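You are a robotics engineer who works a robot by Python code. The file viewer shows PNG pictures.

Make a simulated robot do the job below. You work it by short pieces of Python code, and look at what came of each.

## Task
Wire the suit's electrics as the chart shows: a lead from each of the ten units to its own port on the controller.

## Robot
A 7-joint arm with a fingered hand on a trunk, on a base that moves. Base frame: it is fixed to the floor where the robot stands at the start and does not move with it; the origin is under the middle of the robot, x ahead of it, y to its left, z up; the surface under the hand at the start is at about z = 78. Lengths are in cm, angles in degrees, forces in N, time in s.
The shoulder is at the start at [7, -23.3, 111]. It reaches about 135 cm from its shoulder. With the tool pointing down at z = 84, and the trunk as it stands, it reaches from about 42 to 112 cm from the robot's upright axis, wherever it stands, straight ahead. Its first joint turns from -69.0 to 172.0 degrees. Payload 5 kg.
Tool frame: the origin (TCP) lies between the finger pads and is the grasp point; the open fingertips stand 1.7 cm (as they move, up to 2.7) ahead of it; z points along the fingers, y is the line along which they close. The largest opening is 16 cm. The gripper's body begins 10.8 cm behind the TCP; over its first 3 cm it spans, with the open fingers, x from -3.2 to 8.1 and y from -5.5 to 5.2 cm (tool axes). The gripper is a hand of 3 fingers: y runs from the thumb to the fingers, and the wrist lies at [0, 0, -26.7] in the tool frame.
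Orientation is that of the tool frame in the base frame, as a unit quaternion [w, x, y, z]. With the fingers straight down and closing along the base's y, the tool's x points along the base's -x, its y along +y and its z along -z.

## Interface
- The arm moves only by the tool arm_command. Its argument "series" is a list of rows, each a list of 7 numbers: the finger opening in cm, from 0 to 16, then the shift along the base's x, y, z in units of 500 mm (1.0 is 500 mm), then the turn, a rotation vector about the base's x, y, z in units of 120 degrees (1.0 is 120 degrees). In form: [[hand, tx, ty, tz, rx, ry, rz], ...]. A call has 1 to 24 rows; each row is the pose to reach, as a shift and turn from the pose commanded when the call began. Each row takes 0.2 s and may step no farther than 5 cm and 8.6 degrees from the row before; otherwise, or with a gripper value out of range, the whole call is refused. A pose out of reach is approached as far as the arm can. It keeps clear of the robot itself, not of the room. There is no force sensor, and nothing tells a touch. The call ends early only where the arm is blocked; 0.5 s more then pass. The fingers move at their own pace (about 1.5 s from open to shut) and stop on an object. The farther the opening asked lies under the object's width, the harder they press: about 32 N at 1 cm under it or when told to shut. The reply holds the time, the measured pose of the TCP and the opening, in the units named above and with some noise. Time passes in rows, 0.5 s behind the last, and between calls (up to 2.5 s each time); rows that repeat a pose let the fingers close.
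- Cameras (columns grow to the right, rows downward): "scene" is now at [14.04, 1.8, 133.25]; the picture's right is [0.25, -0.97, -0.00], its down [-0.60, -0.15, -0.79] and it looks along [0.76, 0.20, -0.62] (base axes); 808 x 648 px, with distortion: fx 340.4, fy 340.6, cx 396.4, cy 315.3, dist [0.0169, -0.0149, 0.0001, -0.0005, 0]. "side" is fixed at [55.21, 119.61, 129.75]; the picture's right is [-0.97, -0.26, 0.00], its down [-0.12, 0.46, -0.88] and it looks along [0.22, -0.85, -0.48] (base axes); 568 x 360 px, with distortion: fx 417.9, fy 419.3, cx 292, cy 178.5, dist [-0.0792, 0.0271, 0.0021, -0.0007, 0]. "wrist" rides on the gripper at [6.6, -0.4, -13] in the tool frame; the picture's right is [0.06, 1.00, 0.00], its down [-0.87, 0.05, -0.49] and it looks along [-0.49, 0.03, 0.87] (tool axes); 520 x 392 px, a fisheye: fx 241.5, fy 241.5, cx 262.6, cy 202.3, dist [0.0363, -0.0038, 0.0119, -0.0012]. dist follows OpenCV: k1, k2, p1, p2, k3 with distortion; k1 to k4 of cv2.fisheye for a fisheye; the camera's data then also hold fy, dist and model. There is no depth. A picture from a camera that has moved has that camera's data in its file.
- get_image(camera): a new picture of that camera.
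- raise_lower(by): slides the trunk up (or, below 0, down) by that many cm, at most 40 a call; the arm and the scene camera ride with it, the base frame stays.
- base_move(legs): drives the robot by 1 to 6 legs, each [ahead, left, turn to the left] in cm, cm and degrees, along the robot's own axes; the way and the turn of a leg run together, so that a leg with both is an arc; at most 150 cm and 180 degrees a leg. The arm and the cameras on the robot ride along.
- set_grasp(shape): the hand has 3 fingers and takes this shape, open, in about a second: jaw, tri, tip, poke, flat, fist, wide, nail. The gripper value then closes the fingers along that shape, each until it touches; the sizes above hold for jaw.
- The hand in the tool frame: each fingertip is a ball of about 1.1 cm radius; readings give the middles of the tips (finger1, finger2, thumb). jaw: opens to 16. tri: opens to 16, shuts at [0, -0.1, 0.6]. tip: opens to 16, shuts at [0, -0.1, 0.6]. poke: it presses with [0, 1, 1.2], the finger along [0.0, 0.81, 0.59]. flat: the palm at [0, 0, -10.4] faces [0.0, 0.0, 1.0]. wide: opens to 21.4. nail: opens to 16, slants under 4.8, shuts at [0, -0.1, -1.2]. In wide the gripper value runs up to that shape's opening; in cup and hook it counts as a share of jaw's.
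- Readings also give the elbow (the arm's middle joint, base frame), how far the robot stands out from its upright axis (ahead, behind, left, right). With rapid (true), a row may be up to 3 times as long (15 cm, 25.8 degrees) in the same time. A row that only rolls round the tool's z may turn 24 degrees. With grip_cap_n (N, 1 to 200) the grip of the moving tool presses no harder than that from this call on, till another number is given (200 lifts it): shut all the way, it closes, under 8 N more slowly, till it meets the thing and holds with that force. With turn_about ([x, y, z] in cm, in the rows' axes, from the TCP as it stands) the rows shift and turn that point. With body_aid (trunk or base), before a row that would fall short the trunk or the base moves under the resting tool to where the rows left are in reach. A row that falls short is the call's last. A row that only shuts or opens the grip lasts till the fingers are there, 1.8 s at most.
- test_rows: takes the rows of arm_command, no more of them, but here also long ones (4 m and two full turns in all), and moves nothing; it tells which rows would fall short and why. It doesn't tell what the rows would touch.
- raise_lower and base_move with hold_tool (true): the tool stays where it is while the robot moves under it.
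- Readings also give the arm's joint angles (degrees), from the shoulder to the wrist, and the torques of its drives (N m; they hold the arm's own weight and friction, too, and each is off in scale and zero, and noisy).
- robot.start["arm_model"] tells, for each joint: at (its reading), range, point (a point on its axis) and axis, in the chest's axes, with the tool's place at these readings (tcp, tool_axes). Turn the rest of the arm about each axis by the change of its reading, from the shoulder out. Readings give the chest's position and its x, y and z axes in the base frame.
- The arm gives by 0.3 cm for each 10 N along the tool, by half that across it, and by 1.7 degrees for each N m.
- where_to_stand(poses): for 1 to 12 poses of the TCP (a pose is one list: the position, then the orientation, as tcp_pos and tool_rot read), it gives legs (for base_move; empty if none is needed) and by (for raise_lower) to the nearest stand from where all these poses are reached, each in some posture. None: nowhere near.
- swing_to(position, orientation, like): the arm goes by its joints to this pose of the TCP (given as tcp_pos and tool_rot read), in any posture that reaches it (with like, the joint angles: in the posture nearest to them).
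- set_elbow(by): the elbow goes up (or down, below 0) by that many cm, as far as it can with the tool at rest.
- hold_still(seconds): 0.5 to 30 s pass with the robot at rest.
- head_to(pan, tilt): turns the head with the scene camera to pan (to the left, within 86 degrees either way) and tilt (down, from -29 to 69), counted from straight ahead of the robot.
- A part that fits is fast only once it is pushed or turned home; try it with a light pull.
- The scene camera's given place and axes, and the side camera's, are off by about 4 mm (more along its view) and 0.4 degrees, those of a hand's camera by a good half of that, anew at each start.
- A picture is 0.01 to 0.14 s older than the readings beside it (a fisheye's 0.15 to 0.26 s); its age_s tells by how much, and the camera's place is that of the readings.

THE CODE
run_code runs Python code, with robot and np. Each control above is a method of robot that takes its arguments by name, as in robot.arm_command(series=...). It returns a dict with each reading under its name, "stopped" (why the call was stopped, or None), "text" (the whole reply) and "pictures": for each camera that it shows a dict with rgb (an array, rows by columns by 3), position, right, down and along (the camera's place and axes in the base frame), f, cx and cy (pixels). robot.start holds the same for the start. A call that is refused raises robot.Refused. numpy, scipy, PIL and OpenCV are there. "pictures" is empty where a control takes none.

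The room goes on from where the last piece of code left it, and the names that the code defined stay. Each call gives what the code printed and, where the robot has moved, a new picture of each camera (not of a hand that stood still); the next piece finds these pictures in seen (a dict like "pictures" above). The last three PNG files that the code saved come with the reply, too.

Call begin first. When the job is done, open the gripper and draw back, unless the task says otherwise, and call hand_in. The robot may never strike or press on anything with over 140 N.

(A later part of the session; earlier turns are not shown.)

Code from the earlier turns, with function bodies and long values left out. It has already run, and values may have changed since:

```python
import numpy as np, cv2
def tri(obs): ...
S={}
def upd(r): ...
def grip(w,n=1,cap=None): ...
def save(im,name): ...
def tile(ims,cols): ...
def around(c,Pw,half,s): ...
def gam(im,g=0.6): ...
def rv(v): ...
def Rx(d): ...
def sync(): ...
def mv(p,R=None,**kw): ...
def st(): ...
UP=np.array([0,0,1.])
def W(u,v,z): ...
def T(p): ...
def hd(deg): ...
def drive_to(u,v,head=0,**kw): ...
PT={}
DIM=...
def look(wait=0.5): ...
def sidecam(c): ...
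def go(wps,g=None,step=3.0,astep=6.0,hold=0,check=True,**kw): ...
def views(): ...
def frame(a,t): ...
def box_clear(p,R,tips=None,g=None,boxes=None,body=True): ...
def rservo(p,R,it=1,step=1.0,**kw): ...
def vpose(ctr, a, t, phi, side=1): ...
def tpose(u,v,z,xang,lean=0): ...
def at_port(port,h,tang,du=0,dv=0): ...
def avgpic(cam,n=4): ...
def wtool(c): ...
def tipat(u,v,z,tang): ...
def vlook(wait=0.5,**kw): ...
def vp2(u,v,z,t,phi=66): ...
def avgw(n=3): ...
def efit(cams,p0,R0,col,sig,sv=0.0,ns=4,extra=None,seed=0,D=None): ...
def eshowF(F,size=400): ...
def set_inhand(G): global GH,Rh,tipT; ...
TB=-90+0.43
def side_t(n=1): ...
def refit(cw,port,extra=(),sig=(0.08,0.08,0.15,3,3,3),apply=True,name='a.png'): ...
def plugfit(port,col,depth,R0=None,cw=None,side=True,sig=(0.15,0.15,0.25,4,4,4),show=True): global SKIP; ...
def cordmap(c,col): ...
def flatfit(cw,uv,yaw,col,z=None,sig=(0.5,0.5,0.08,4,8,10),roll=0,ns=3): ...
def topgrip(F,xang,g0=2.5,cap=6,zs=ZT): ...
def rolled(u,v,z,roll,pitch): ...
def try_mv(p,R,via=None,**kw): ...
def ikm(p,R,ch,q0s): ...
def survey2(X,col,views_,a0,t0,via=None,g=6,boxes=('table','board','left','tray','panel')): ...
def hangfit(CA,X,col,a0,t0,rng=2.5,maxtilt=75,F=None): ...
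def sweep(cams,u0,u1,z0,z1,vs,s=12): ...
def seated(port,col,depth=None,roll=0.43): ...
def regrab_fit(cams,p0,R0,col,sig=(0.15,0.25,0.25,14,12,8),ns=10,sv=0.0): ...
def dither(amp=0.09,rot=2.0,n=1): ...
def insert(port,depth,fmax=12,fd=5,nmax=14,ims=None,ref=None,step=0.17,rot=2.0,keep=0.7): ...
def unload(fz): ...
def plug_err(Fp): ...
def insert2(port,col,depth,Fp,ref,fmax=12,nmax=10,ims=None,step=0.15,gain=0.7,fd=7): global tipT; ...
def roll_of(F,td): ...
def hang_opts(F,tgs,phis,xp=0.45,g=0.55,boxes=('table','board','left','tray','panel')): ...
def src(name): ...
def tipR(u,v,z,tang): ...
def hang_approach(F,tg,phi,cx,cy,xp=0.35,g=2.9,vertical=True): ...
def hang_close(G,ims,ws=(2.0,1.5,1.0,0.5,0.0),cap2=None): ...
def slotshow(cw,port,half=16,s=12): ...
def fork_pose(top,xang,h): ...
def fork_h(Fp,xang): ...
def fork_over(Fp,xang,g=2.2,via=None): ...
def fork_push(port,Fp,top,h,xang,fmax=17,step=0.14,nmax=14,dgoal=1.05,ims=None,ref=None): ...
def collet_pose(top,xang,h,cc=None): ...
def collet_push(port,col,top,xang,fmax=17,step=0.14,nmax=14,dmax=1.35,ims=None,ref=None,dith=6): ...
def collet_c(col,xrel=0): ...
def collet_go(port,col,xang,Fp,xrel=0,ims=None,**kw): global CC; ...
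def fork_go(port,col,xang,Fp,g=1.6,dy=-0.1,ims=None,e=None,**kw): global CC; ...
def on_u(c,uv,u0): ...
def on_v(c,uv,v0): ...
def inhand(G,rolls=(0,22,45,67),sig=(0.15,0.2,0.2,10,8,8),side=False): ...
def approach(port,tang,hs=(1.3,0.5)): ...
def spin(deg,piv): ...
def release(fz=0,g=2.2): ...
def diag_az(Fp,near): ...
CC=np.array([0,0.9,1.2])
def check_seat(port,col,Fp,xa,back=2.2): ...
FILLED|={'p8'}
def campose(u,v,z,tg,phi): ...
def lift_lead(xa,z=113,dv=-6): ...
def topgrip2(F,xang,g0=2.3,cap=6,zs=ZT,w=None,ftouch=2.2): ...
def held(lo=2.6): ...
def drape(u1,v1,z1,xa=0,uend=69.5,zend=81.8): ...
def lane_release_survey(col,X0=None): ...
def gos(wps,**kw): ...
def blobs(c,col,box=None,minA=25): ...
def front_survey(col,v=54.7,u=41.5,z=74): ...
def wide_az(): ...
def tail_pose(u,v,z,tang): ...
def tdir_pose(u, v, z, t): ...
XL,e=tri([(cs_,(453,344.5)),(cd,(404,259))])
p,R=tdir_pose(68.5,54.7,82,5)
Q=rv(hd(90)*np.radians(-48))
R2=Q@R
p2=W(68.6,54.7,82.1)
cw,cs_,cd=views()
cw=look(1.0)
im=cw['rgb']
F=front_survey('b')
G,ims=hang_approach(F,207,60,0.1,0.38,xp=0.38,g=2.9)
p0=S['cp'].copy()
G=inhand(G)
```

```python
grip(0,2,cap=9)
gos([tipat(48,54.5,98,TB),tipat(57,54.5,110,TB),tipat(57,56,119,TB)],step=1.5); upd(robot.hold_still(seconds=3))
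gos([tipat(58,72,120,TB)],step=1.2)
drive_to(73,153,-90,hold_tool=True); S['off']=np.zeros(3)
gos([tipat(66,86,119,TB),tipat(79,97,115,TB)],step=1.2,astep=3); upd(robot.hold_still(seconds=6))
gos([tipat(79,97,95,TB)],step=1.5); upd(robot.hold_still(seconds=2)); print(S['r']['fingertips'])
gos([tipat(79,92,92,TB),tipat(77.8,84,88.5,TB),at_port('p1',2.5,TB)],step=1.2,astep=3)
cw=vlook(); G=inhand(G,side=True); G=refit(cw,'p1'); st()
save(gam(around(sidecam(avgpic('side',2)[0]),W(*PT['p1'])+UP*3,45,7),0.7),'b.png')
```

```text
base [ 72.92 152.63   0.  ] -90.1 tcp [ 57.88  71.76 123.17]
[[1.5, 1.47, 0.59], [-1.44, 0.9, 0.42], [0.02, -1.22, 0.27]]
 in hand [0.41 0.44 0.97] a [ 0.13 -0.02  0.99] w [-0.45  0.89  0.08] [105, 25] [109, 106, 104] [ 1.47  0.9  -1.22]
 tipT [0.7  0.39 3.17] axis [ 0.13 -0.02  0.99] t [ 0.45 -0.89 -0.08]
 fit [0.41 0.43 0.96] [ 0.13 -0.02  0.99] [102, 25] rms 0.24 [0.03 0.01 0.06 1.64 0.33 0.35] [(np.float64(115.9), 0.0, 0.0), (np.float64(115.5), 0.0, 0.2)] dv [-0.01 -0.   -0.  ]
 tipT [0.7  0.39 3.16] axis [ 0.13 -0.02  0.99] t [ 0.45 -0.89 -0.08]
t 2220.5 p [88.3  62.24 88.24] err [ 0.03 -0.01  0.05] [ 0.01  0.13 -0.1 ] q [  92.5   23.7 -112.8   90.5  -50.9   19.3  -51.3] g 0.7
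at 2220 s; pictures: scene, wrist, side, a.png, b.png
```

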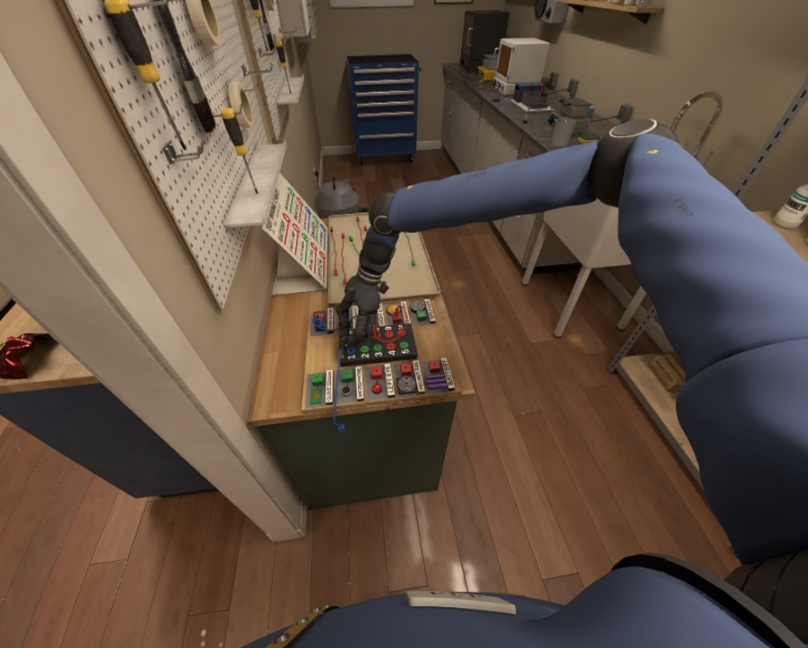

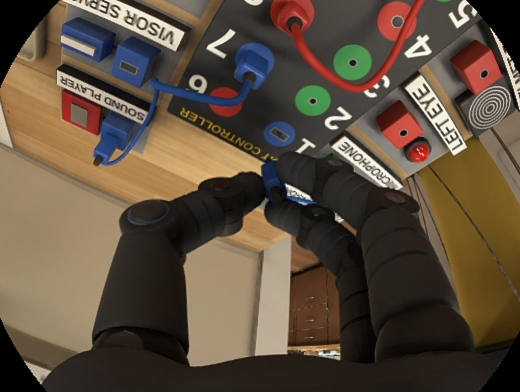

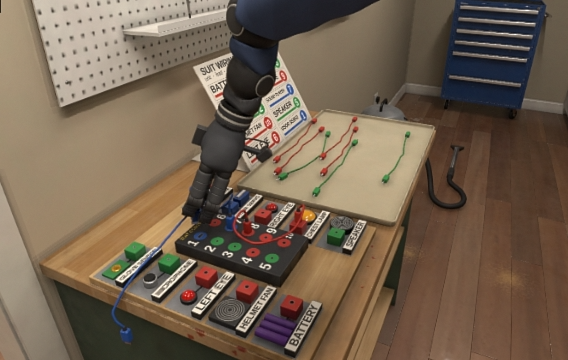

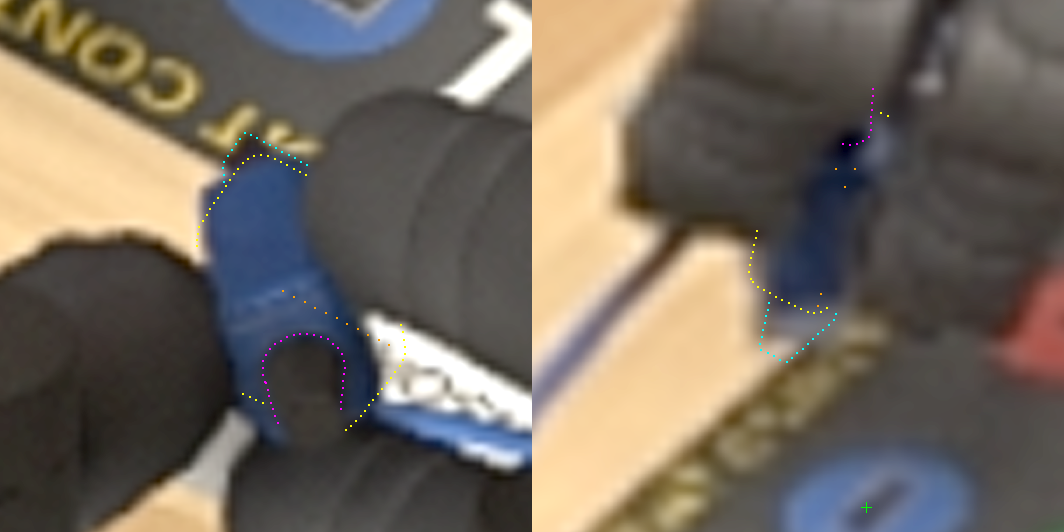

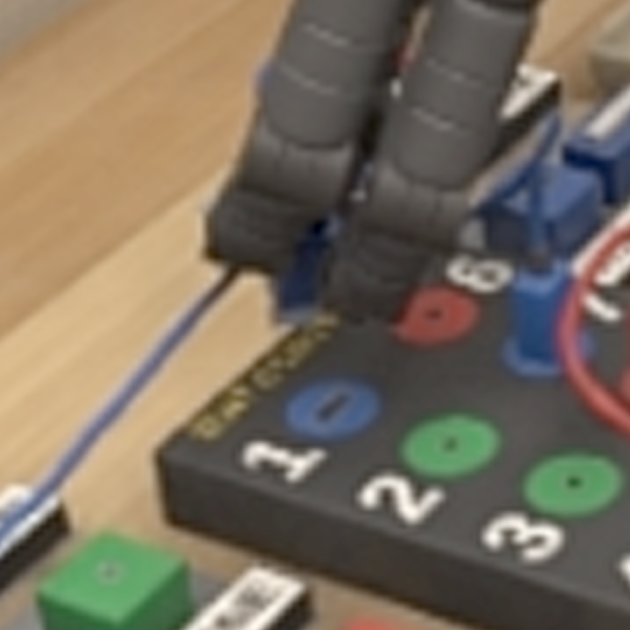

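```python
def inhand(G,rolls=None,sig=(0.2,0.2,0.25,10,10,10),side=False,show=True):
    cw=vlook() if side else look(); cams=[wtool(cw)]+([side_t(2)] if side else []); out=[]
    if rolls is None: rolls=(0,22,45,67) if G['col']!='b' else range(0,180,20)
    for ro in rolls:
        out.append(efit(cams,G['p'],G['R']@Rx(ro),G['col'],sig,ns=2,sv=[0,0.04][:len(cams)]))
    out.sort(key=lambda F:-F['score']); G=out[0]; print(' in hand',G['p'],'a',G['R'][:,0],'w',G['R'][:,1],G['n'],[round(F['score']) for F in out],S['tips'][:,1]); set_inhand(G); S['cw']=cw; return G
G=inhand(G,side=True); G=refit(S['cw'],'p1'); print(wide_az())
```

```text
in hand [0.36 0.37 1.02] a [ 0.12 -0.07  0.99] w [-0.92  0.36  0.13] [115, 30] [116, 114, 112, 112, 111, 110, 103, 100, 97] [ 1.47  0.9  -1.22]
 tipT [0.61 0.21 3.22] axis [ 0.12 -0.07  0.99] t [ 0.92 -0.36 -0.13]
 fit [0.36 0.37 1.02] [ 0.12 -0.07  0.99] [115, 29] rms 0.24 [0.02 0.01 0.05 0.99 0.41 0.47] [(np.float64(116.4), 0.0, 0.0), (np.float64(116.0), 0.0, 0.3)] dv [0.02 0.01 0.01]
 tipT [0.61 0.21 3.21] axis [ 0.12 -0.07  0.99] t [ 0.92 -0.36 -0.13]
-127.11741397317483
at 2221 s; pictures: scene, wrist, side, a.png
```

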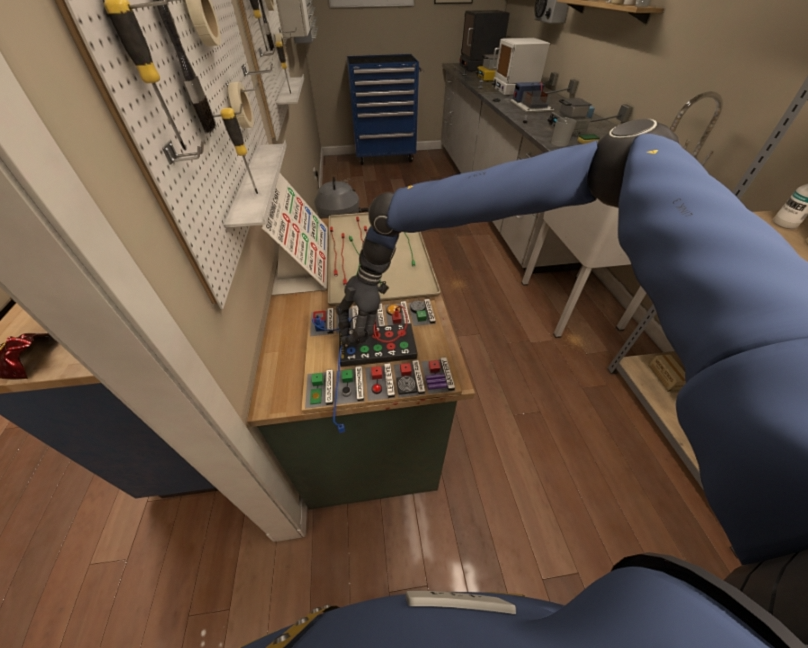

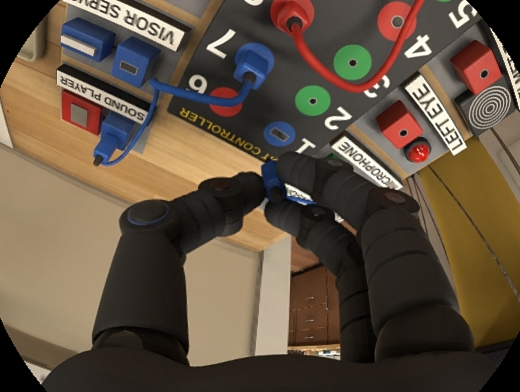

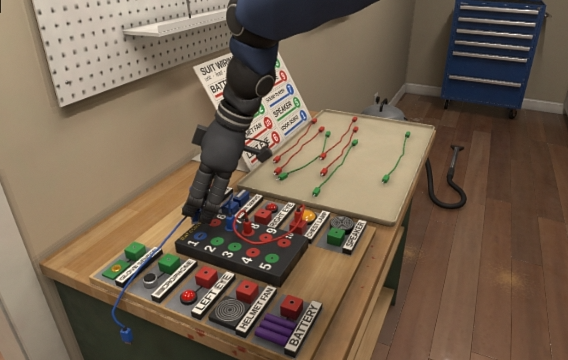

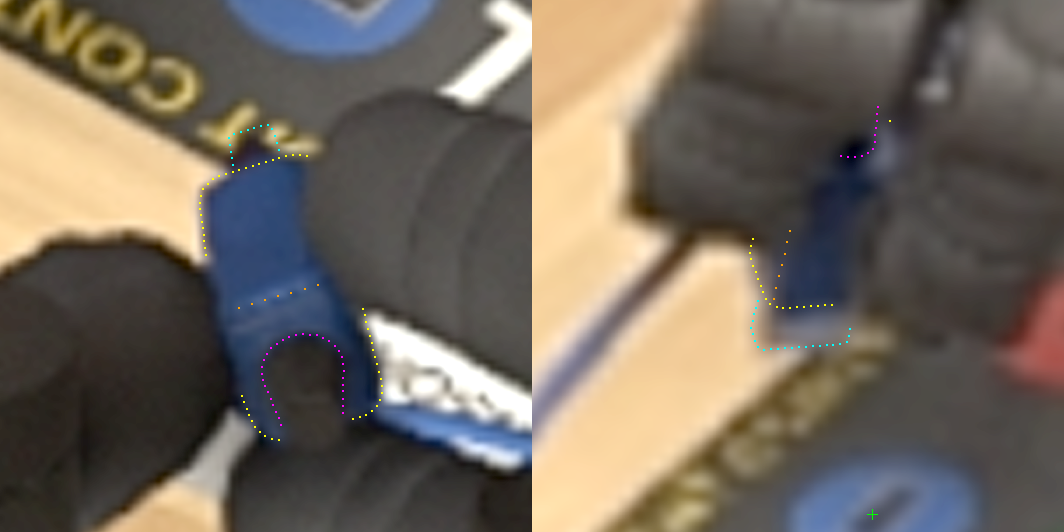

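```python
mv(*at_port('p1',2.5,TB),astep=3,step=1.0); G=inhand(G,rolls=(0,),sig=(0.1,0.1,0.15,6,5,5),side=True)
cw=approach('p1',TB,hs=(1.3,0.6)); ims=[]
log=insert('p1',0.5,fmax=7,fd=3.5,nmax=5,ims=ims,step=0.15,rot=1.5)
ref=S['ref']
Fp=plugfit('p1','b',max(log[-1][0],0),R0=S['vR']@GH['R'],cw=S['cw']); ims+=eshowF(Fp,288)
save(tile(ims,5),'a.png')
```

```text
in hand [0.31 0.33 1.09] a [ 0.11 -0.11  0.99] w [-0.91  0.39  0.14] [100, 19] [96] [ 1.47  0.9  -1.22]
 tipT [0.55 0.09 3.29] axis [ 0.11 -0.11  0.99] t [ 0.91 -0.39 -0.14]
 fit [0.33 0.37 1.12] [ 0.14 -0.08  0.99] [102, 31] rms 0.21 [0.02 0.01 0.05 1.31 0.35 0.58] [(np.float64(96.8), 0.0, 0.0), (np.float64(96.3), 0.0, 0.0)] dv [0.02 0.02 0.02]
 tipT [0.64 0.2  3.32] axis [ 0.14 -0.08  0.99] t [ 0.9  -0.42 -0.16]
 fit [0.33 0.39 1.13] [ 0.14 -0.06  0.99] [102, 28] rms 0.22 [0.02 0.01 0.05 1.39 0.38 0.55] [(np.float64(95.6), 0.0, 0.0), (np.float64(95.5), 0.0, 0.0)] dv [0.01 0.01 0.01]
 tipT [0.64 0.27 3.33] axis [ 0.14 -0.06  0.99] t [ 0.9  -0.4  -0.15]
  vservo [-0.02  0.03  0.06] [ 0.14  0.07 -0.33] 50
  vservo [ 0.04 -0.07 -0.02] [ 0.17  0.06 -0.33] 51
  vservo [ 0.02  0.04 -0.08] [ 0.16  0.06 -0.33] 49
  d -0.10 F -1.0 [ 0.01 -0.07] [ 1.47  0.9  -1.22]
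  d 0.02 F -0.2 [0.03 0.01] [ 1.47  0.9  -1.22]
  d 0.15 F 3.5 [-0.03 -0.03] [ 1.47  0.86 -1.22]
  d 0.29 F 3.4 [ 0.03 -0.02] [ 1.47  0.86 -1.22]
  d 0.33 F 6.5 [ 0.06 -0.04] [ 1.47  0.86 -1.22]
  depth 0.19 axis [-0.02  0.01 -1.  ] n [ 1.    0.03 -0.02] [87, 10] sdz 0.05
at 2244 s; pictures: scene, wrist, side, b.png, a.png
```

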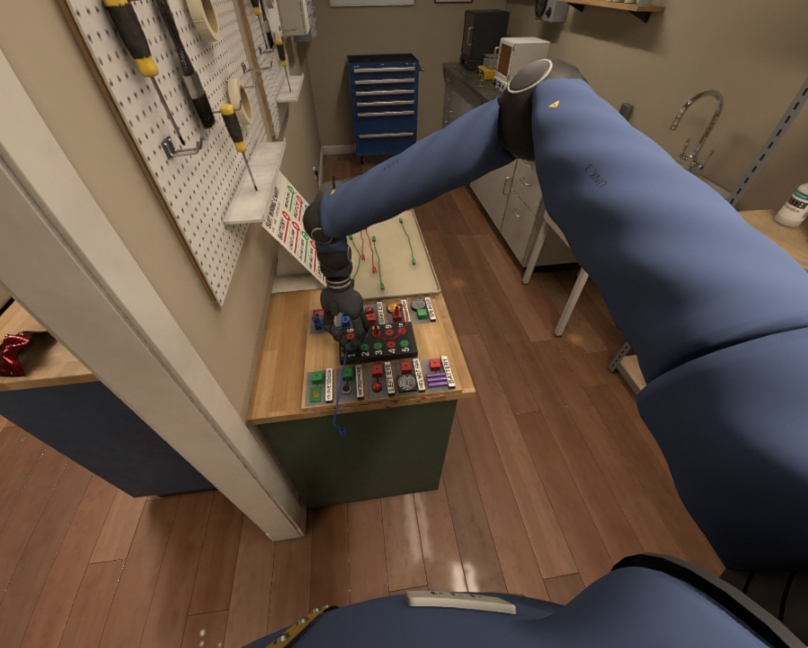

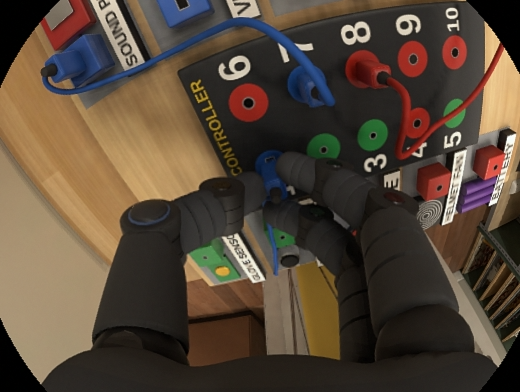

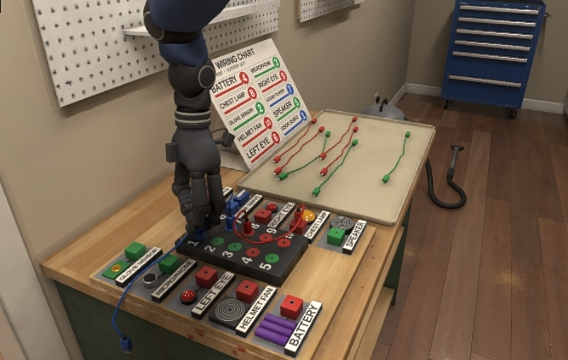

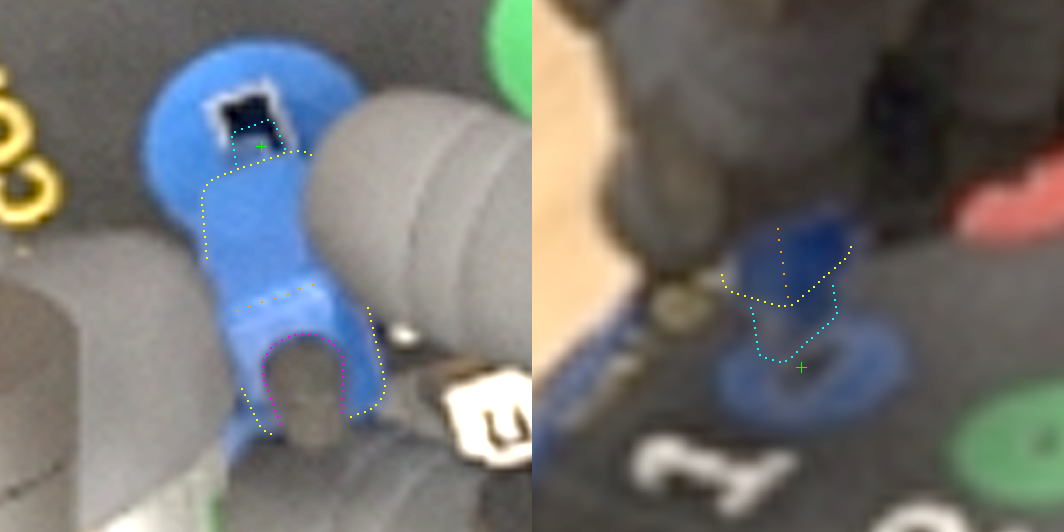

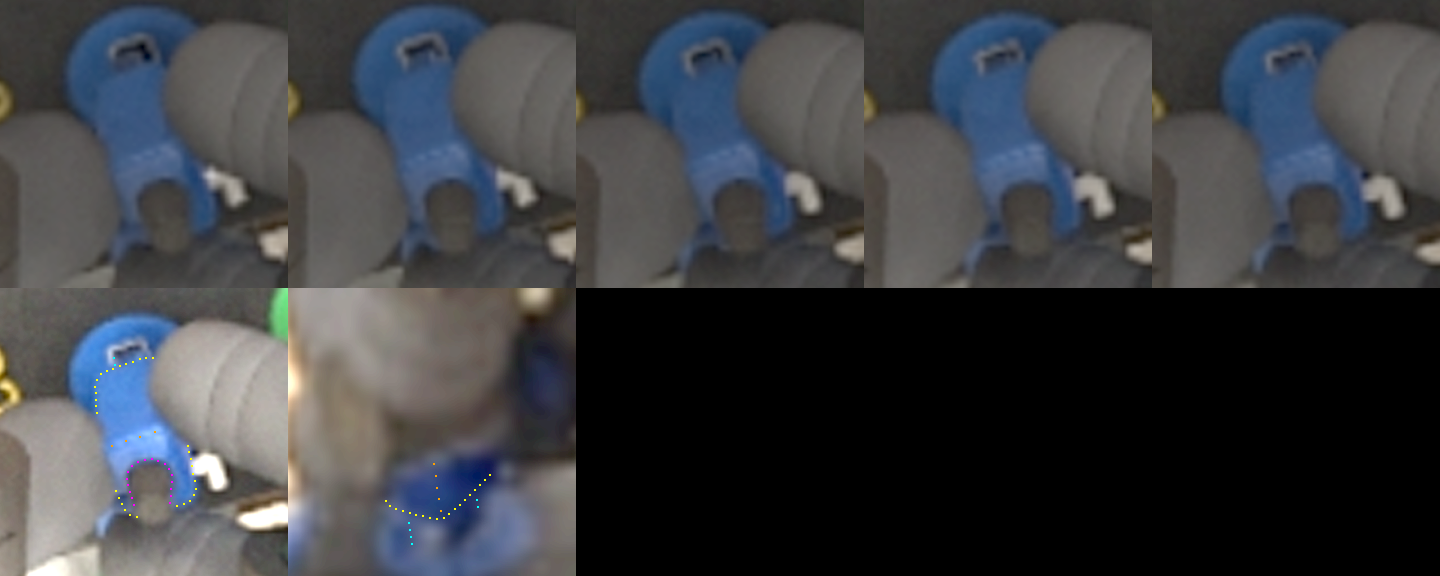

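```python
grip(0,2,cap=14); ims=[]
Fp,log=insert2('p1','b',0.6,Fp,ref,fmax=12,nmax=6,ims=ims,step=0.17,fd=8)
save(tile(ims+eshowF(Fp,290)[1:],4),'a.png')
```

```text
depth 0.29 axis [ 0.02  0.02 -1.  ] n [ 1.   -0.02  0.01] [95, 10] sdz 0.05
     F 8.6 tool z 2.94 [ 1.47  0.71 -1.16]
  depth 0.38 axis [ 0.01 -0.01 -1.  ] n [ 1.   -0.02  0.01] [103, 10] sdz 0.05
     F 8.5 tool z 2.81 [ 1.47  0.71 -1.16]
  depth 0.45 axis [-0.    0.03 -1.  ] n [ 1.   -0.02 -0.  ] [97, 10] sdz 0.05
     F 8.1 tool z 2.69 [ 1.54  0.71 -0.99]
  depth 0.54 axis [ 0.02 -0.   -1.  ] n [ 1.   -0.02  0.02] [101, 11] sdz 0.05
     F 11.2 tool z 2.54 [ 1.54  0.71 -0.99]
  depth 0.72 axis [ 0.01  0.   -1.  ] n [1.   0.01 0.01] [103, 4] sdz 0.05
     F 8.3 tool z 2.31 [ 1.54  0.71 -0.99]
at 2262 s; pictures: scene, wrist, side, a.png
```

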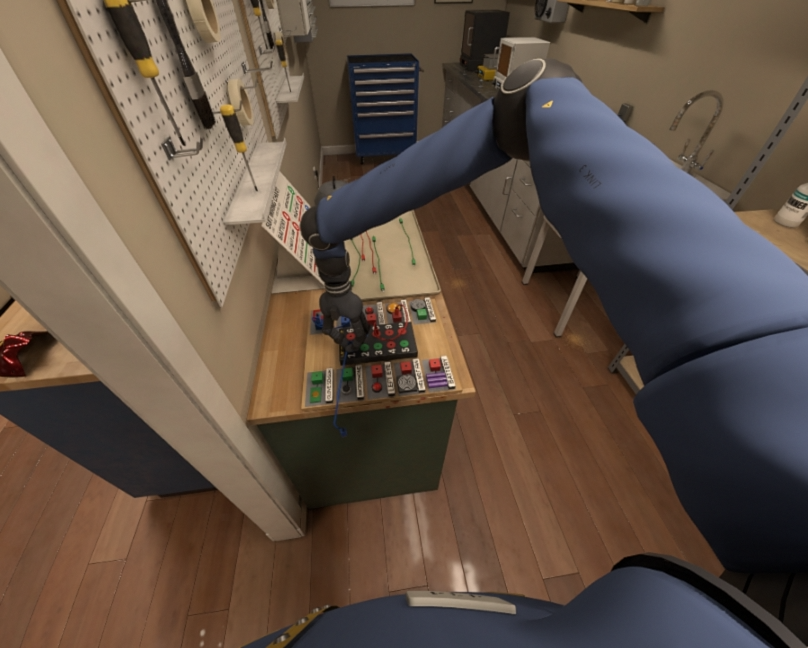

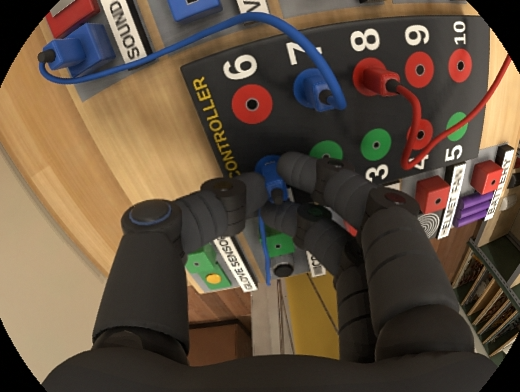

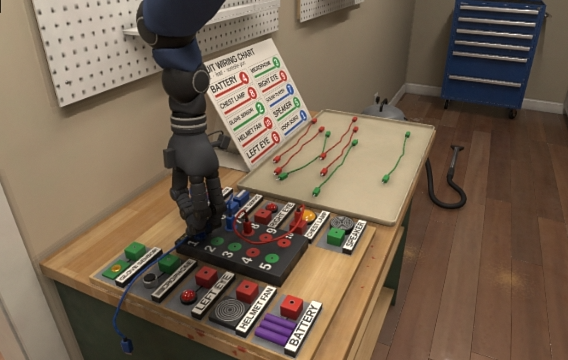

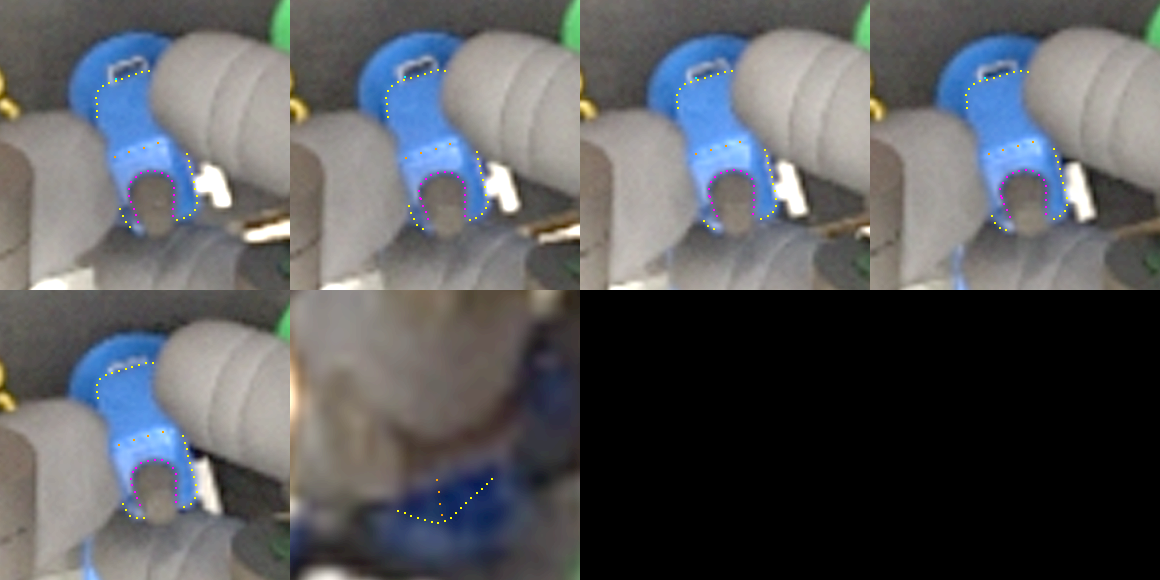

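```python
def finish(port,col,Fp,xang,fz=8,fmax=20,rel=True):
    global CC
    D=DIM[col]
    if rel: release(fz,g=2.2); mv(S['cp']+UP*1.2,step=0.5)
    top=Fp['p']-Fp['R'][:,0]*D['L']/2; CC=np.array([0,0.2,1.2])
    p,R=collet_pose(top,xang,0.9); mv(p+S['off'],R,step=0.8,astep=4,g=2.8); cw=vlook(); S['off']=S['cp']-S['vp']
    out=[plugfit(port,col,Fp['depth'],R0=Fp['R']@Rx(ro),cw=cw,sig=(0.15,0.15,0.2,7,6,6)) for ro in ((0,) if col=='b' else (0,30,-30))]; Fp=max(out,key=lambda F:F['score'])
    ims=eshowF(Fp,216)
    if col!='b':
        xa=diag_az(Fp,xang); print(' diag',xa); p,R=collet_pose(top,xa,0.9); mv(p+S['off'],R,astep=4); xang=xa
    log=fork_go(port,col,xang,Fp,g=1.6,dy=-0.05,e=None if col=='b' else 0.86,ims=ims,fmax=fmax,nmax=16)
    save(tile(ims,6),'a.png'); F_=check_seat(port,col,Fp,xang); return F_,log
Fp,log=finish('p1','b',Fp,270.43)
```

```text
depth 0.87 axis [-0.04 -0.08 -1.  ] n [ 1.    0.02 -0.04] [126, 37] sdz 0.05
 CC [-0.01  1.78  1.3 ]
  d 0.49 F 1.7 [0.13 0.08] [ 1.83  1.81 -1.96] [0.56 0.54 0.45]
  d 0.43 F 3.0 [0.09 0.05] [ 1.8   1.81 -1.96] [0.65 0.54 0.45]
  d 0.50 F 5.2 [ 0.03 -0.  ] [ 1.88  1.81 -1.96] [0.66 0.54 0.45]
  d 0.54 F 6.1 [ 0.01 -0.02] [ 1.81  1.81 -1.96] [0.62 0.54 0.45]
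  d 0.50 F 10.4 [-0.01 -0.01] [ 1.81  1.81 -1.96] [0.62 0.54 0.45]
  d 0.54 F 14.2 [-0.01 -0.01] [ 1.81  1.81 -1.96] [0.62 0.54 0.45]
  d 0.54 F 17.4 [ 0.   -0.02] [ 1.81  1.81 -1.96] [0.62 0.54 0.45]
  d 0.55 F 18.9 [ 0.01 -0.03] [ 1.81  1.81 -1.96] [0.62 0.54 0.45]
time: 2283.1
tcp_pos: [89.94, 62.45, 86.77]
tool_rot: [-0.01, -0.648, 0.762, -0.001]
grip_width: 1.54
shape: jaw
fingertips: [[1.43, 1.81, 0.62], [-1.56, 1.81, 0.54], [-0.01, -1.96, 0.45]]
joint angles: [102.5, 7.4, -126.0, 92.3, -55.9, 10.0, -96.1]
joint torques: [28.65, -3.14, 6.05, 0.99, 1.0, 0.71, -0.04]
elbow: [59.55, 82.09, 145.94]
joints allow a turn about the tool's z of: [280.0, -80.0]
trunk travel left (down, up): [-75.0, 19.0]
robot x, y, heading: [97.11, 138.49, -99.6]
stands out: [85.1, 28.0, 28.0, 36.6]
chest position: [96.98, 138.34, 135.89]
chest axes: [[-0.1681, -0.9858, -0.0026], [0.9858, -0.1681, 0.002], [-0.0025, -0.0023, 1.0]]
head pan, tilt: [-8.1, 44.9]
Traceback (most recent call last):
  File "code254", line 13, in <module>
    Fp,log=finish('p1','b',Fp,270.43)
           ~~~~~~^^^^^^^^^^^^^^^^^^^^
  File "code254", line 11, in finish
    log=fork_go(port,col,xang,Fp,g=1.6,dy=-0.05,e=None if col=='b' else 0.86,ims=ims,fmax=fmax,nmax=16)
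  File "code211", line 8, in fork_go
    return collet_push(port,col,top,xang,ims=ims,**kw)
  File "code199", line 17, in collet_push
    mv(S['cp']-UP*step*(0.5 if (fz>1.5 and np.linalg.norm((hole-tgt)[:2])>0.05) else 1)+lat); taus=[S['r']['joint torques']]; cw=vlook(); taus.append(S['r']['joint torques']); fz=float(-(J[2]@(np.mean(taus,0)-ref))/(J[2]@J[2]))
    ~~^^^^^^^^^^^^^^^^^^^^^^^^^^^^^^^^^^^^^^^^^^^^^^^^^^^^^^^^^^^^^^^^^^^^^^^^^^^^^^^^^^^^^^
RuntimeError: stopped or short: None
at 2283 s; pictures: scene, wrist, side
```

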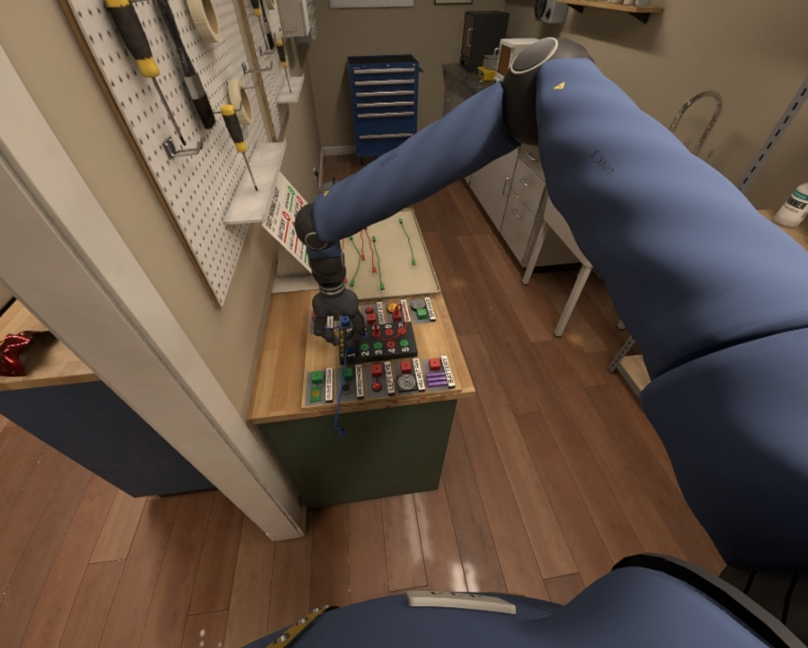

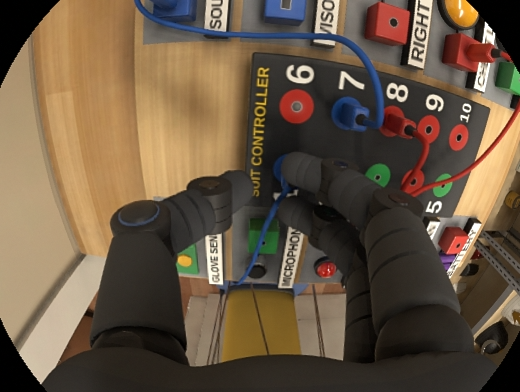

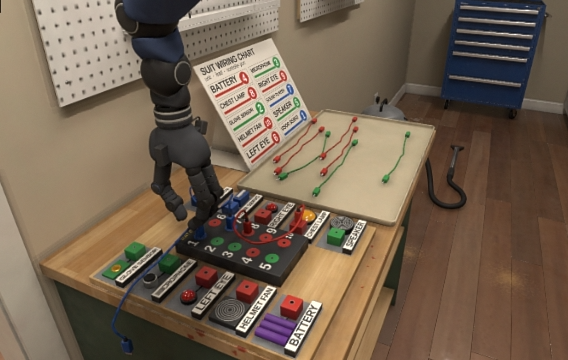

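```python
mv(S['cp']+UP*1.5,step=0.5); sync(); mv(S['cp']+UP*1.5,step=0.6); mv(S['cp']+S['cR'][:,1]*1.8+UP*0.5,g=3.4,step=0.8); sync(); st()
hole=W(*PT['p1'])
gos([(S['cp']+UP*4,S['cR']),vp2(74,82,92,200,66),vp2(75.5,81,87.5,125,52)],g=6,step=1.5)
cw=vlook(); Fp=plugfit('p1','b',0.9,cw=cw,sig=(0.1,0.1,0.2,4,4,4))
save(tile(eshowF(Fp,400)+[gam(around(avgw(2),Fp['p'],28,7),0.6)],3),'a.png'); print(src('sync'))
```

```text
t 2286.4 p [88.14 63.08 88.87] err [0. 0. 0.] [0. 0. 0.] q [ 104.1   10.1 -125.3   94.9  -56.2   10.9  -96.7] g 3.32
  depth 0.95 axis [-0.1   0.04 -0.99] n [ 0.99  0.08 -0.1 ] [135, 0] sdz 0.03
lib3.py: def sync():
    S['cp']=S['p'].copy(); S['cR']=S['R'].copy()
at 2295 s; pictures: scene, wrist, side, a.png
```

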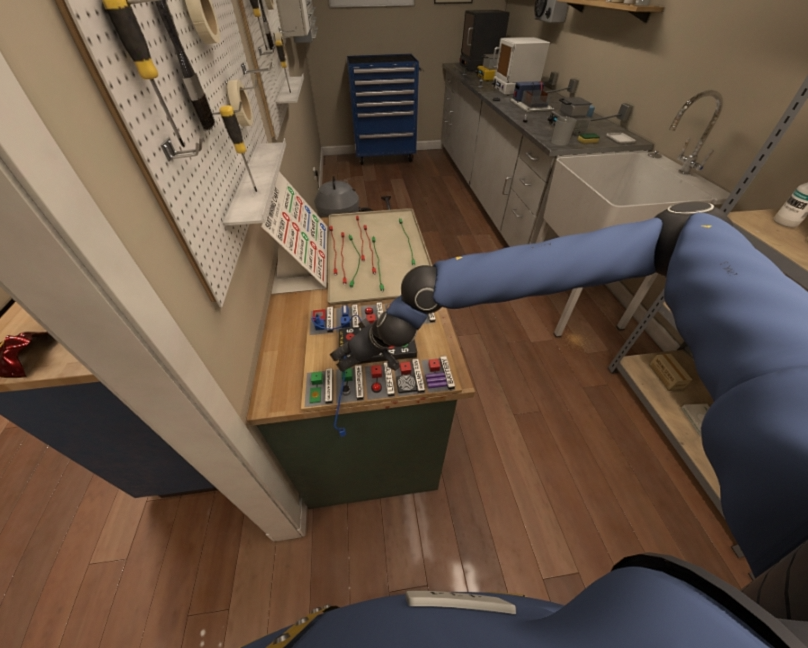

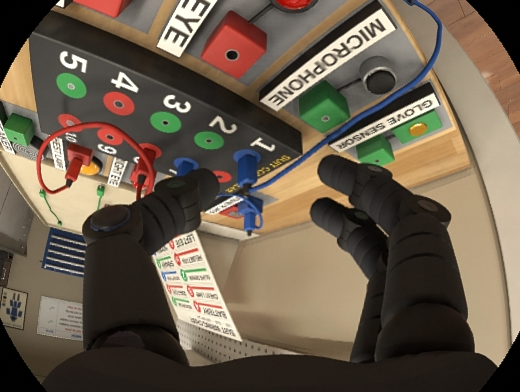

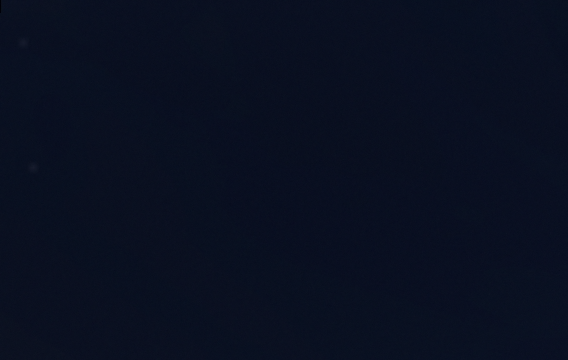

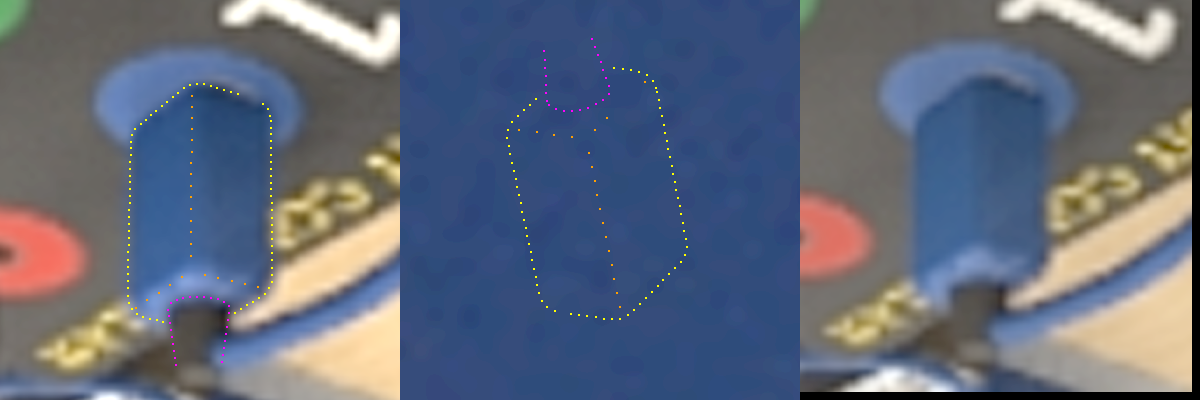

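```python
FILLED|={'p1'}
LEFTV=[(125,58,(-4,7,3)),(100,58,(-0.5,6,2.5)),(80,62,(2.5,6.5,3))]
def left_survey(col,u,z=73,v=94.5,views_=None):
    gos([(S['cp']+UP*7,S['cR']),tpose(min(u-4,76),94,98,120),tpose(min(u-2,78),102,90,115)],g=6,step=2.5)
    mv(*vpose(W(u-1,v+6.5,z+3),-UP,hd(100),58),g=6); cw=look(1.0)
    px,r_=blobs(cw,col,(215,100,320,235)); X=on_v(cw,px,v); print(px,r_,T(X))
    return survey2(X,col,views_ or LEFTV,-UP,hd(90),g=6,boxes=('table','board','left','panel','jamb'))
F=left_survey('b',80,72)
hang_opts(F,[60,75,90,105,120,135,150],[50,58,66]); st()
```

```text
(272.0, 176.0) 7.639999866485596 [80.98 94.5  69.52]
 plug [80.93 94.51 69.56] a [ 0.   -0.03 -1.  ] w [-0.97 -0.23  0.  ] [157, 162, 154] rms 0.21 sd [0.04 0.07 0.05 1.15 0.48 0.29] [356, 353, 353, 303, 259, 223]
60 roll -43 [(50, 0.49, -0.14, 0.35), (58, -0.03, -0.14, 0.4), (66, -0.57, -0.14, 0.45)]
75 roll -28 [(50, 1.47, -0.08, 0.29), (58, 1.02, -0.14, 0.34), (66, 0.52, -0.18, 0.39)]
90 roll -13 [(50, 2.26, 0.02, 0.12), (58, 1.93, -0.04, 0.18), (66, 1.49, -0.08, 0.24)]
105 roll 2 [(50, 2.79, 0.0, 0.07), (58, 2.23, 0.0, 0.12), (66, 1.58, 0.0, 0.18)]
120 roll 17 [(50, 1.17, 0.0, 0.16), (58, 0.47, 0.06, 0.23), (66, -0.2, 0.1, 0.29)]
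135 roll 32 [(50, -0.56, 0.1, 0.31), (58, -1.22, 0.14, 0.38), (66, -1.62, 0.18, 0.43)]
150 roll 47 [(50, -1.51, 0.14, 0.33), (58, -2.07, 0.12, 0.4), (66, -2.53, 0.12, 0.44)]
t 2309.3 p [98.88 86.11 72.84] err [-0.07 -0.02 -0.17] [ 0.36 -0.05  0.37] q [  84.3   -9.1 -128.   115.2  -80.7  -39.8  141.5] g 5.92
at 2309 s; pictures: scene, wrist, side, a.png
```

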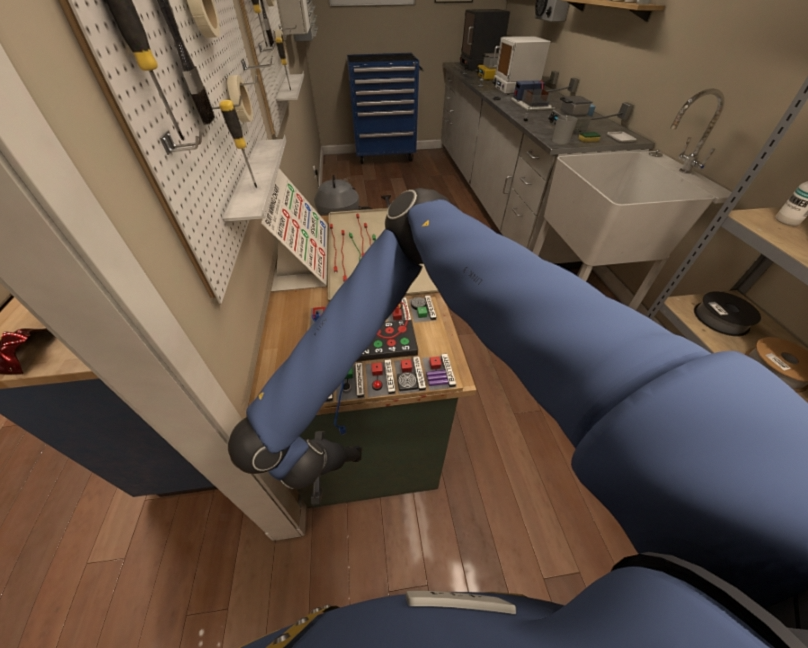

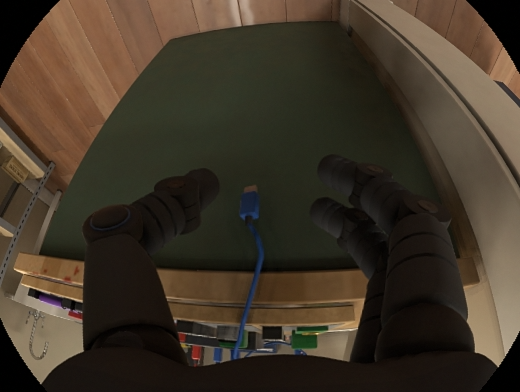

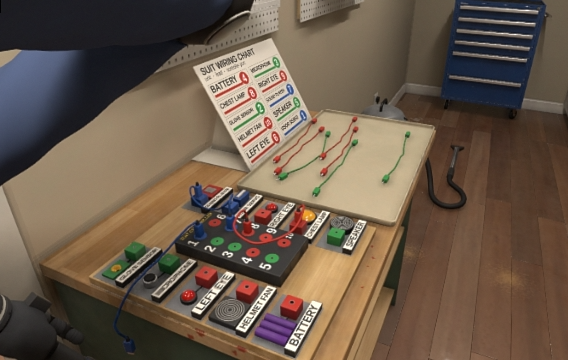

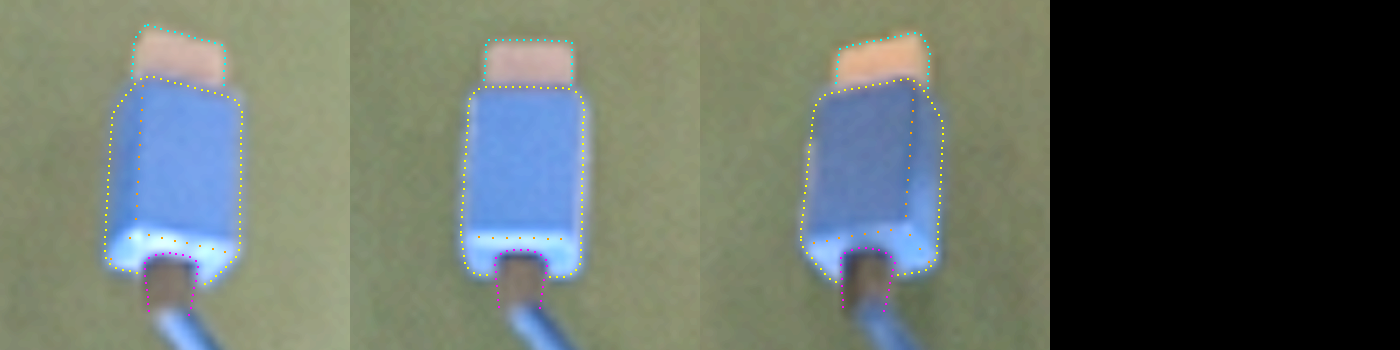

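```python
G,ims=hang_approach(F,121,55,0.04,0.22,xp=0.35,g=2.8)
G=hang_close(G,ims,ws=(1.9,1.4,0.9,0.0),cap2=8)
p0=S['cp'].copy()
go([(p0+hd(90)*1.2+UP*3,None),(p0+hd(90)*2+UP*10,None),(p0+hd(90)*0.5+UP*18,None)],step=1.5)
G=inhand(G); print(wide_az())
```

```text
refit [80.87 94.42 69.53] [ 0.01 -0.03 -1.  ] [-0.95 -0.31 -0.  ] [195, 152, 162, 156] 0.21
 in hand [0.18 0.17 0.85] a [ 0.55 -0.01  0.84] w [ 0.18 -0.98 -0.13] [216] rms 0.20 [(np.float64(155.0), 0.0, 0.0), (np.float64(155.0), 0.0, 0.0), (np.float64(155.0), 0.0, 0.1)]
 want [0.23 0.22 0.81]
1.9 [ 2.08  2.02 -2.24]
1.4 [ 1.48  1.5  -1.83]
0.9 [ 1.33  1.57 -1.72]
0.0 [ 1.33  1.57 -1.72]
[ 1.2   1.54 -1.57]
 in hand [0.13 0.33 0.82] a [0.49 0.07 0.87] w [ 0.5  -0.84 -0.21] [124] rms 0.23 [(np.float64(94.7), 0.0, 0.0), (np.float64(94.6), 0.01, 0.1), (np.float64(94.5), 0.01, 0.1), (np.float64(94.5), 0.0, 0.1), (np.float64(94.3), 0.0, 0.2)]
 in hand [0.23 0.33 1.01] a [0.65 0.05 0.76] w [ 0.65  0.48 -0.59] [133] [102, 101, 99, 98, 97, 96, 96, 96, 90] [ 1.12  1.54 -1.57]
 tipT [1.67 0.43 2.69] axis [0.65 0.05 0.76] t [ 0.65  0.48 -0.59]
92.08920607995093
at 2329 s; pictures: scene, wrist, side, a.png
```

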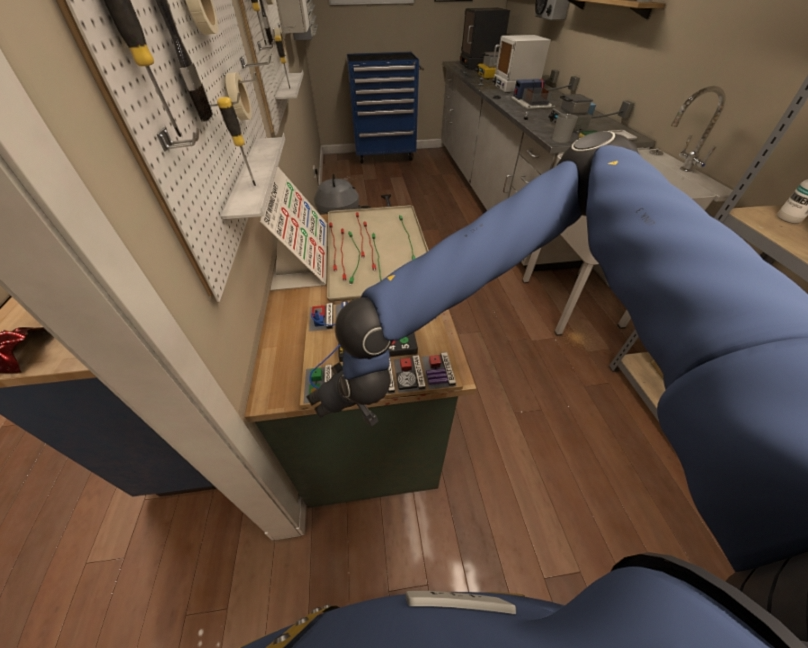

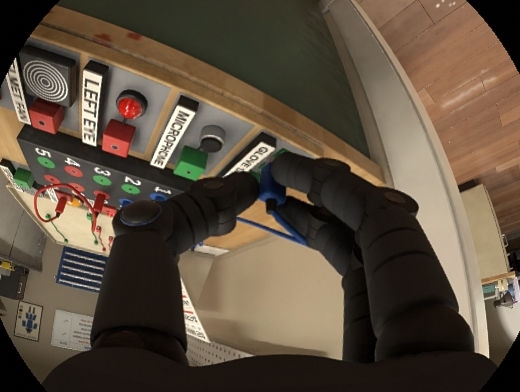

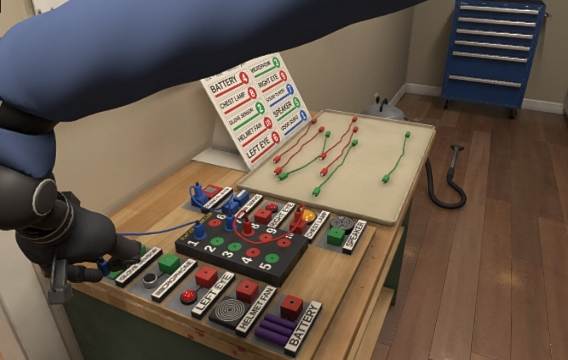

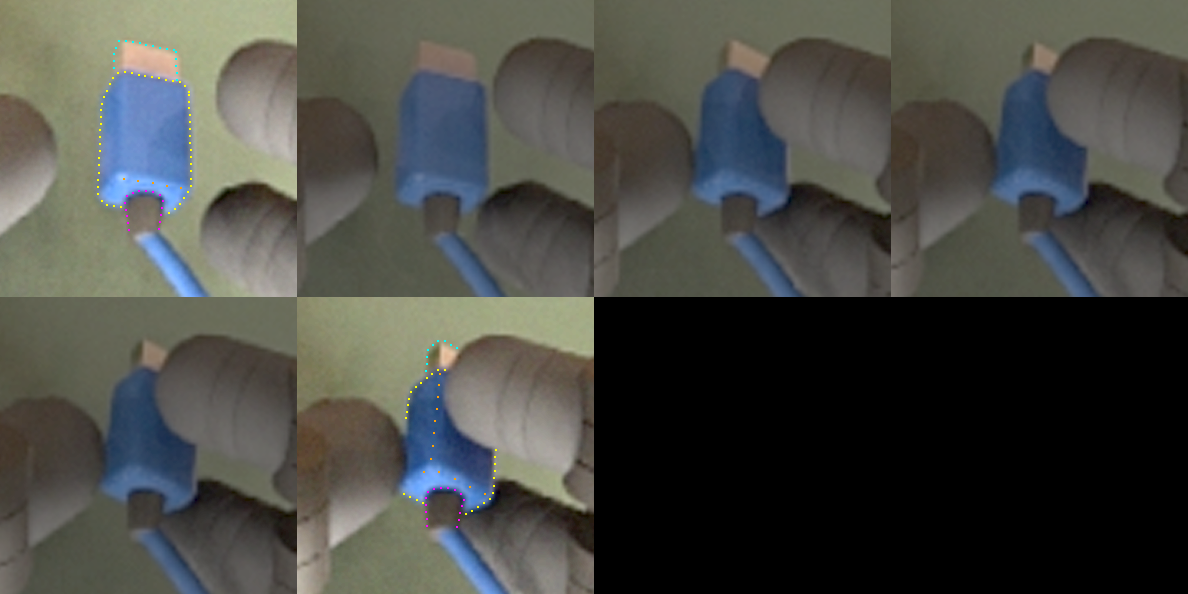

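```python
G0=dict(G); G0['p']=np.array([0.13,0.33,0.85]); G0['R']=frame(np.array([0.49,0.07,0.87]),np.cross([0.49,0.07,0.87],[0.5,-0.84,-0.21]))
G=inhand(G0,rolls=(0,-10,10),sig=(0.12,0.12,0.15,6,5,5)); a0=wide_az()%360; print(a0)
grip(0,2,cap=9)
gos([tipat(87,88,90,a0+20),tipat(90,79,92,a0+45),tipat(86,70,93,a0+70),tipat(80,65.5,90,TB),at_port('visor',2.5,TB)],step=1.5,astep=4)
G=inhand(G,rolls=(0,-15,15,-30,30),side=True); G=refit(S['cw'],'visor'); st(); save(slotshow(S['cw'],'visor'),'b.png')
```

```text
in hand [0.09 0.35 0.95] a [0.51 0.07 0.86] w [ 0.61 -0.74 -0.3 ] [135] [104, 104, 100] [ 1.12  1.54 -1.57]
 tipT [1.22 0.51 2.85] axis [0.51 0.07 0.86] t [ 0.61 -0.74 -0.3 ]
168.83943674260428
 in hand [0.06 0.4  1.02] a [0.43 0.04 0.9 ] w [ 0.48 -0.85 -0.19] [138, 19] [125, 122, 122, 121, 115] [ 1.12  1.49 -1.45]
 tipT [1.01 0.5  3.02] axis [0.43 0.04 0.9 ] t [ 0.48 -0.85 -0.19]
 fit [0.05 0.4  1.03] [0.43 0.04 0.9 ] [138, 19] rms 0.29 [0.03 0.01 0.06 1.02 0.65 0.48] [(np.float64(125.1), 0.0, 0.0), (np.float64(125.0), 0.0, 0.0)] dv [ 0.02  0.   -0.01]
 tipT [1.   0.5  3.03] axis [0.43 0.04 0.9 ] t [ 0.49 -0.85 -0.19]
t 2340.4 p [87.3  49.87 87.61] err [-0.03  0.04 -0.11] [0.05 0.3  0.26] q [  97.5    9.7 -128.8   63.1  -42.2   50.3  -66.9] g 1.26
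at 2340 s; pictures: scene, wrist, side, a.png, b.png
```

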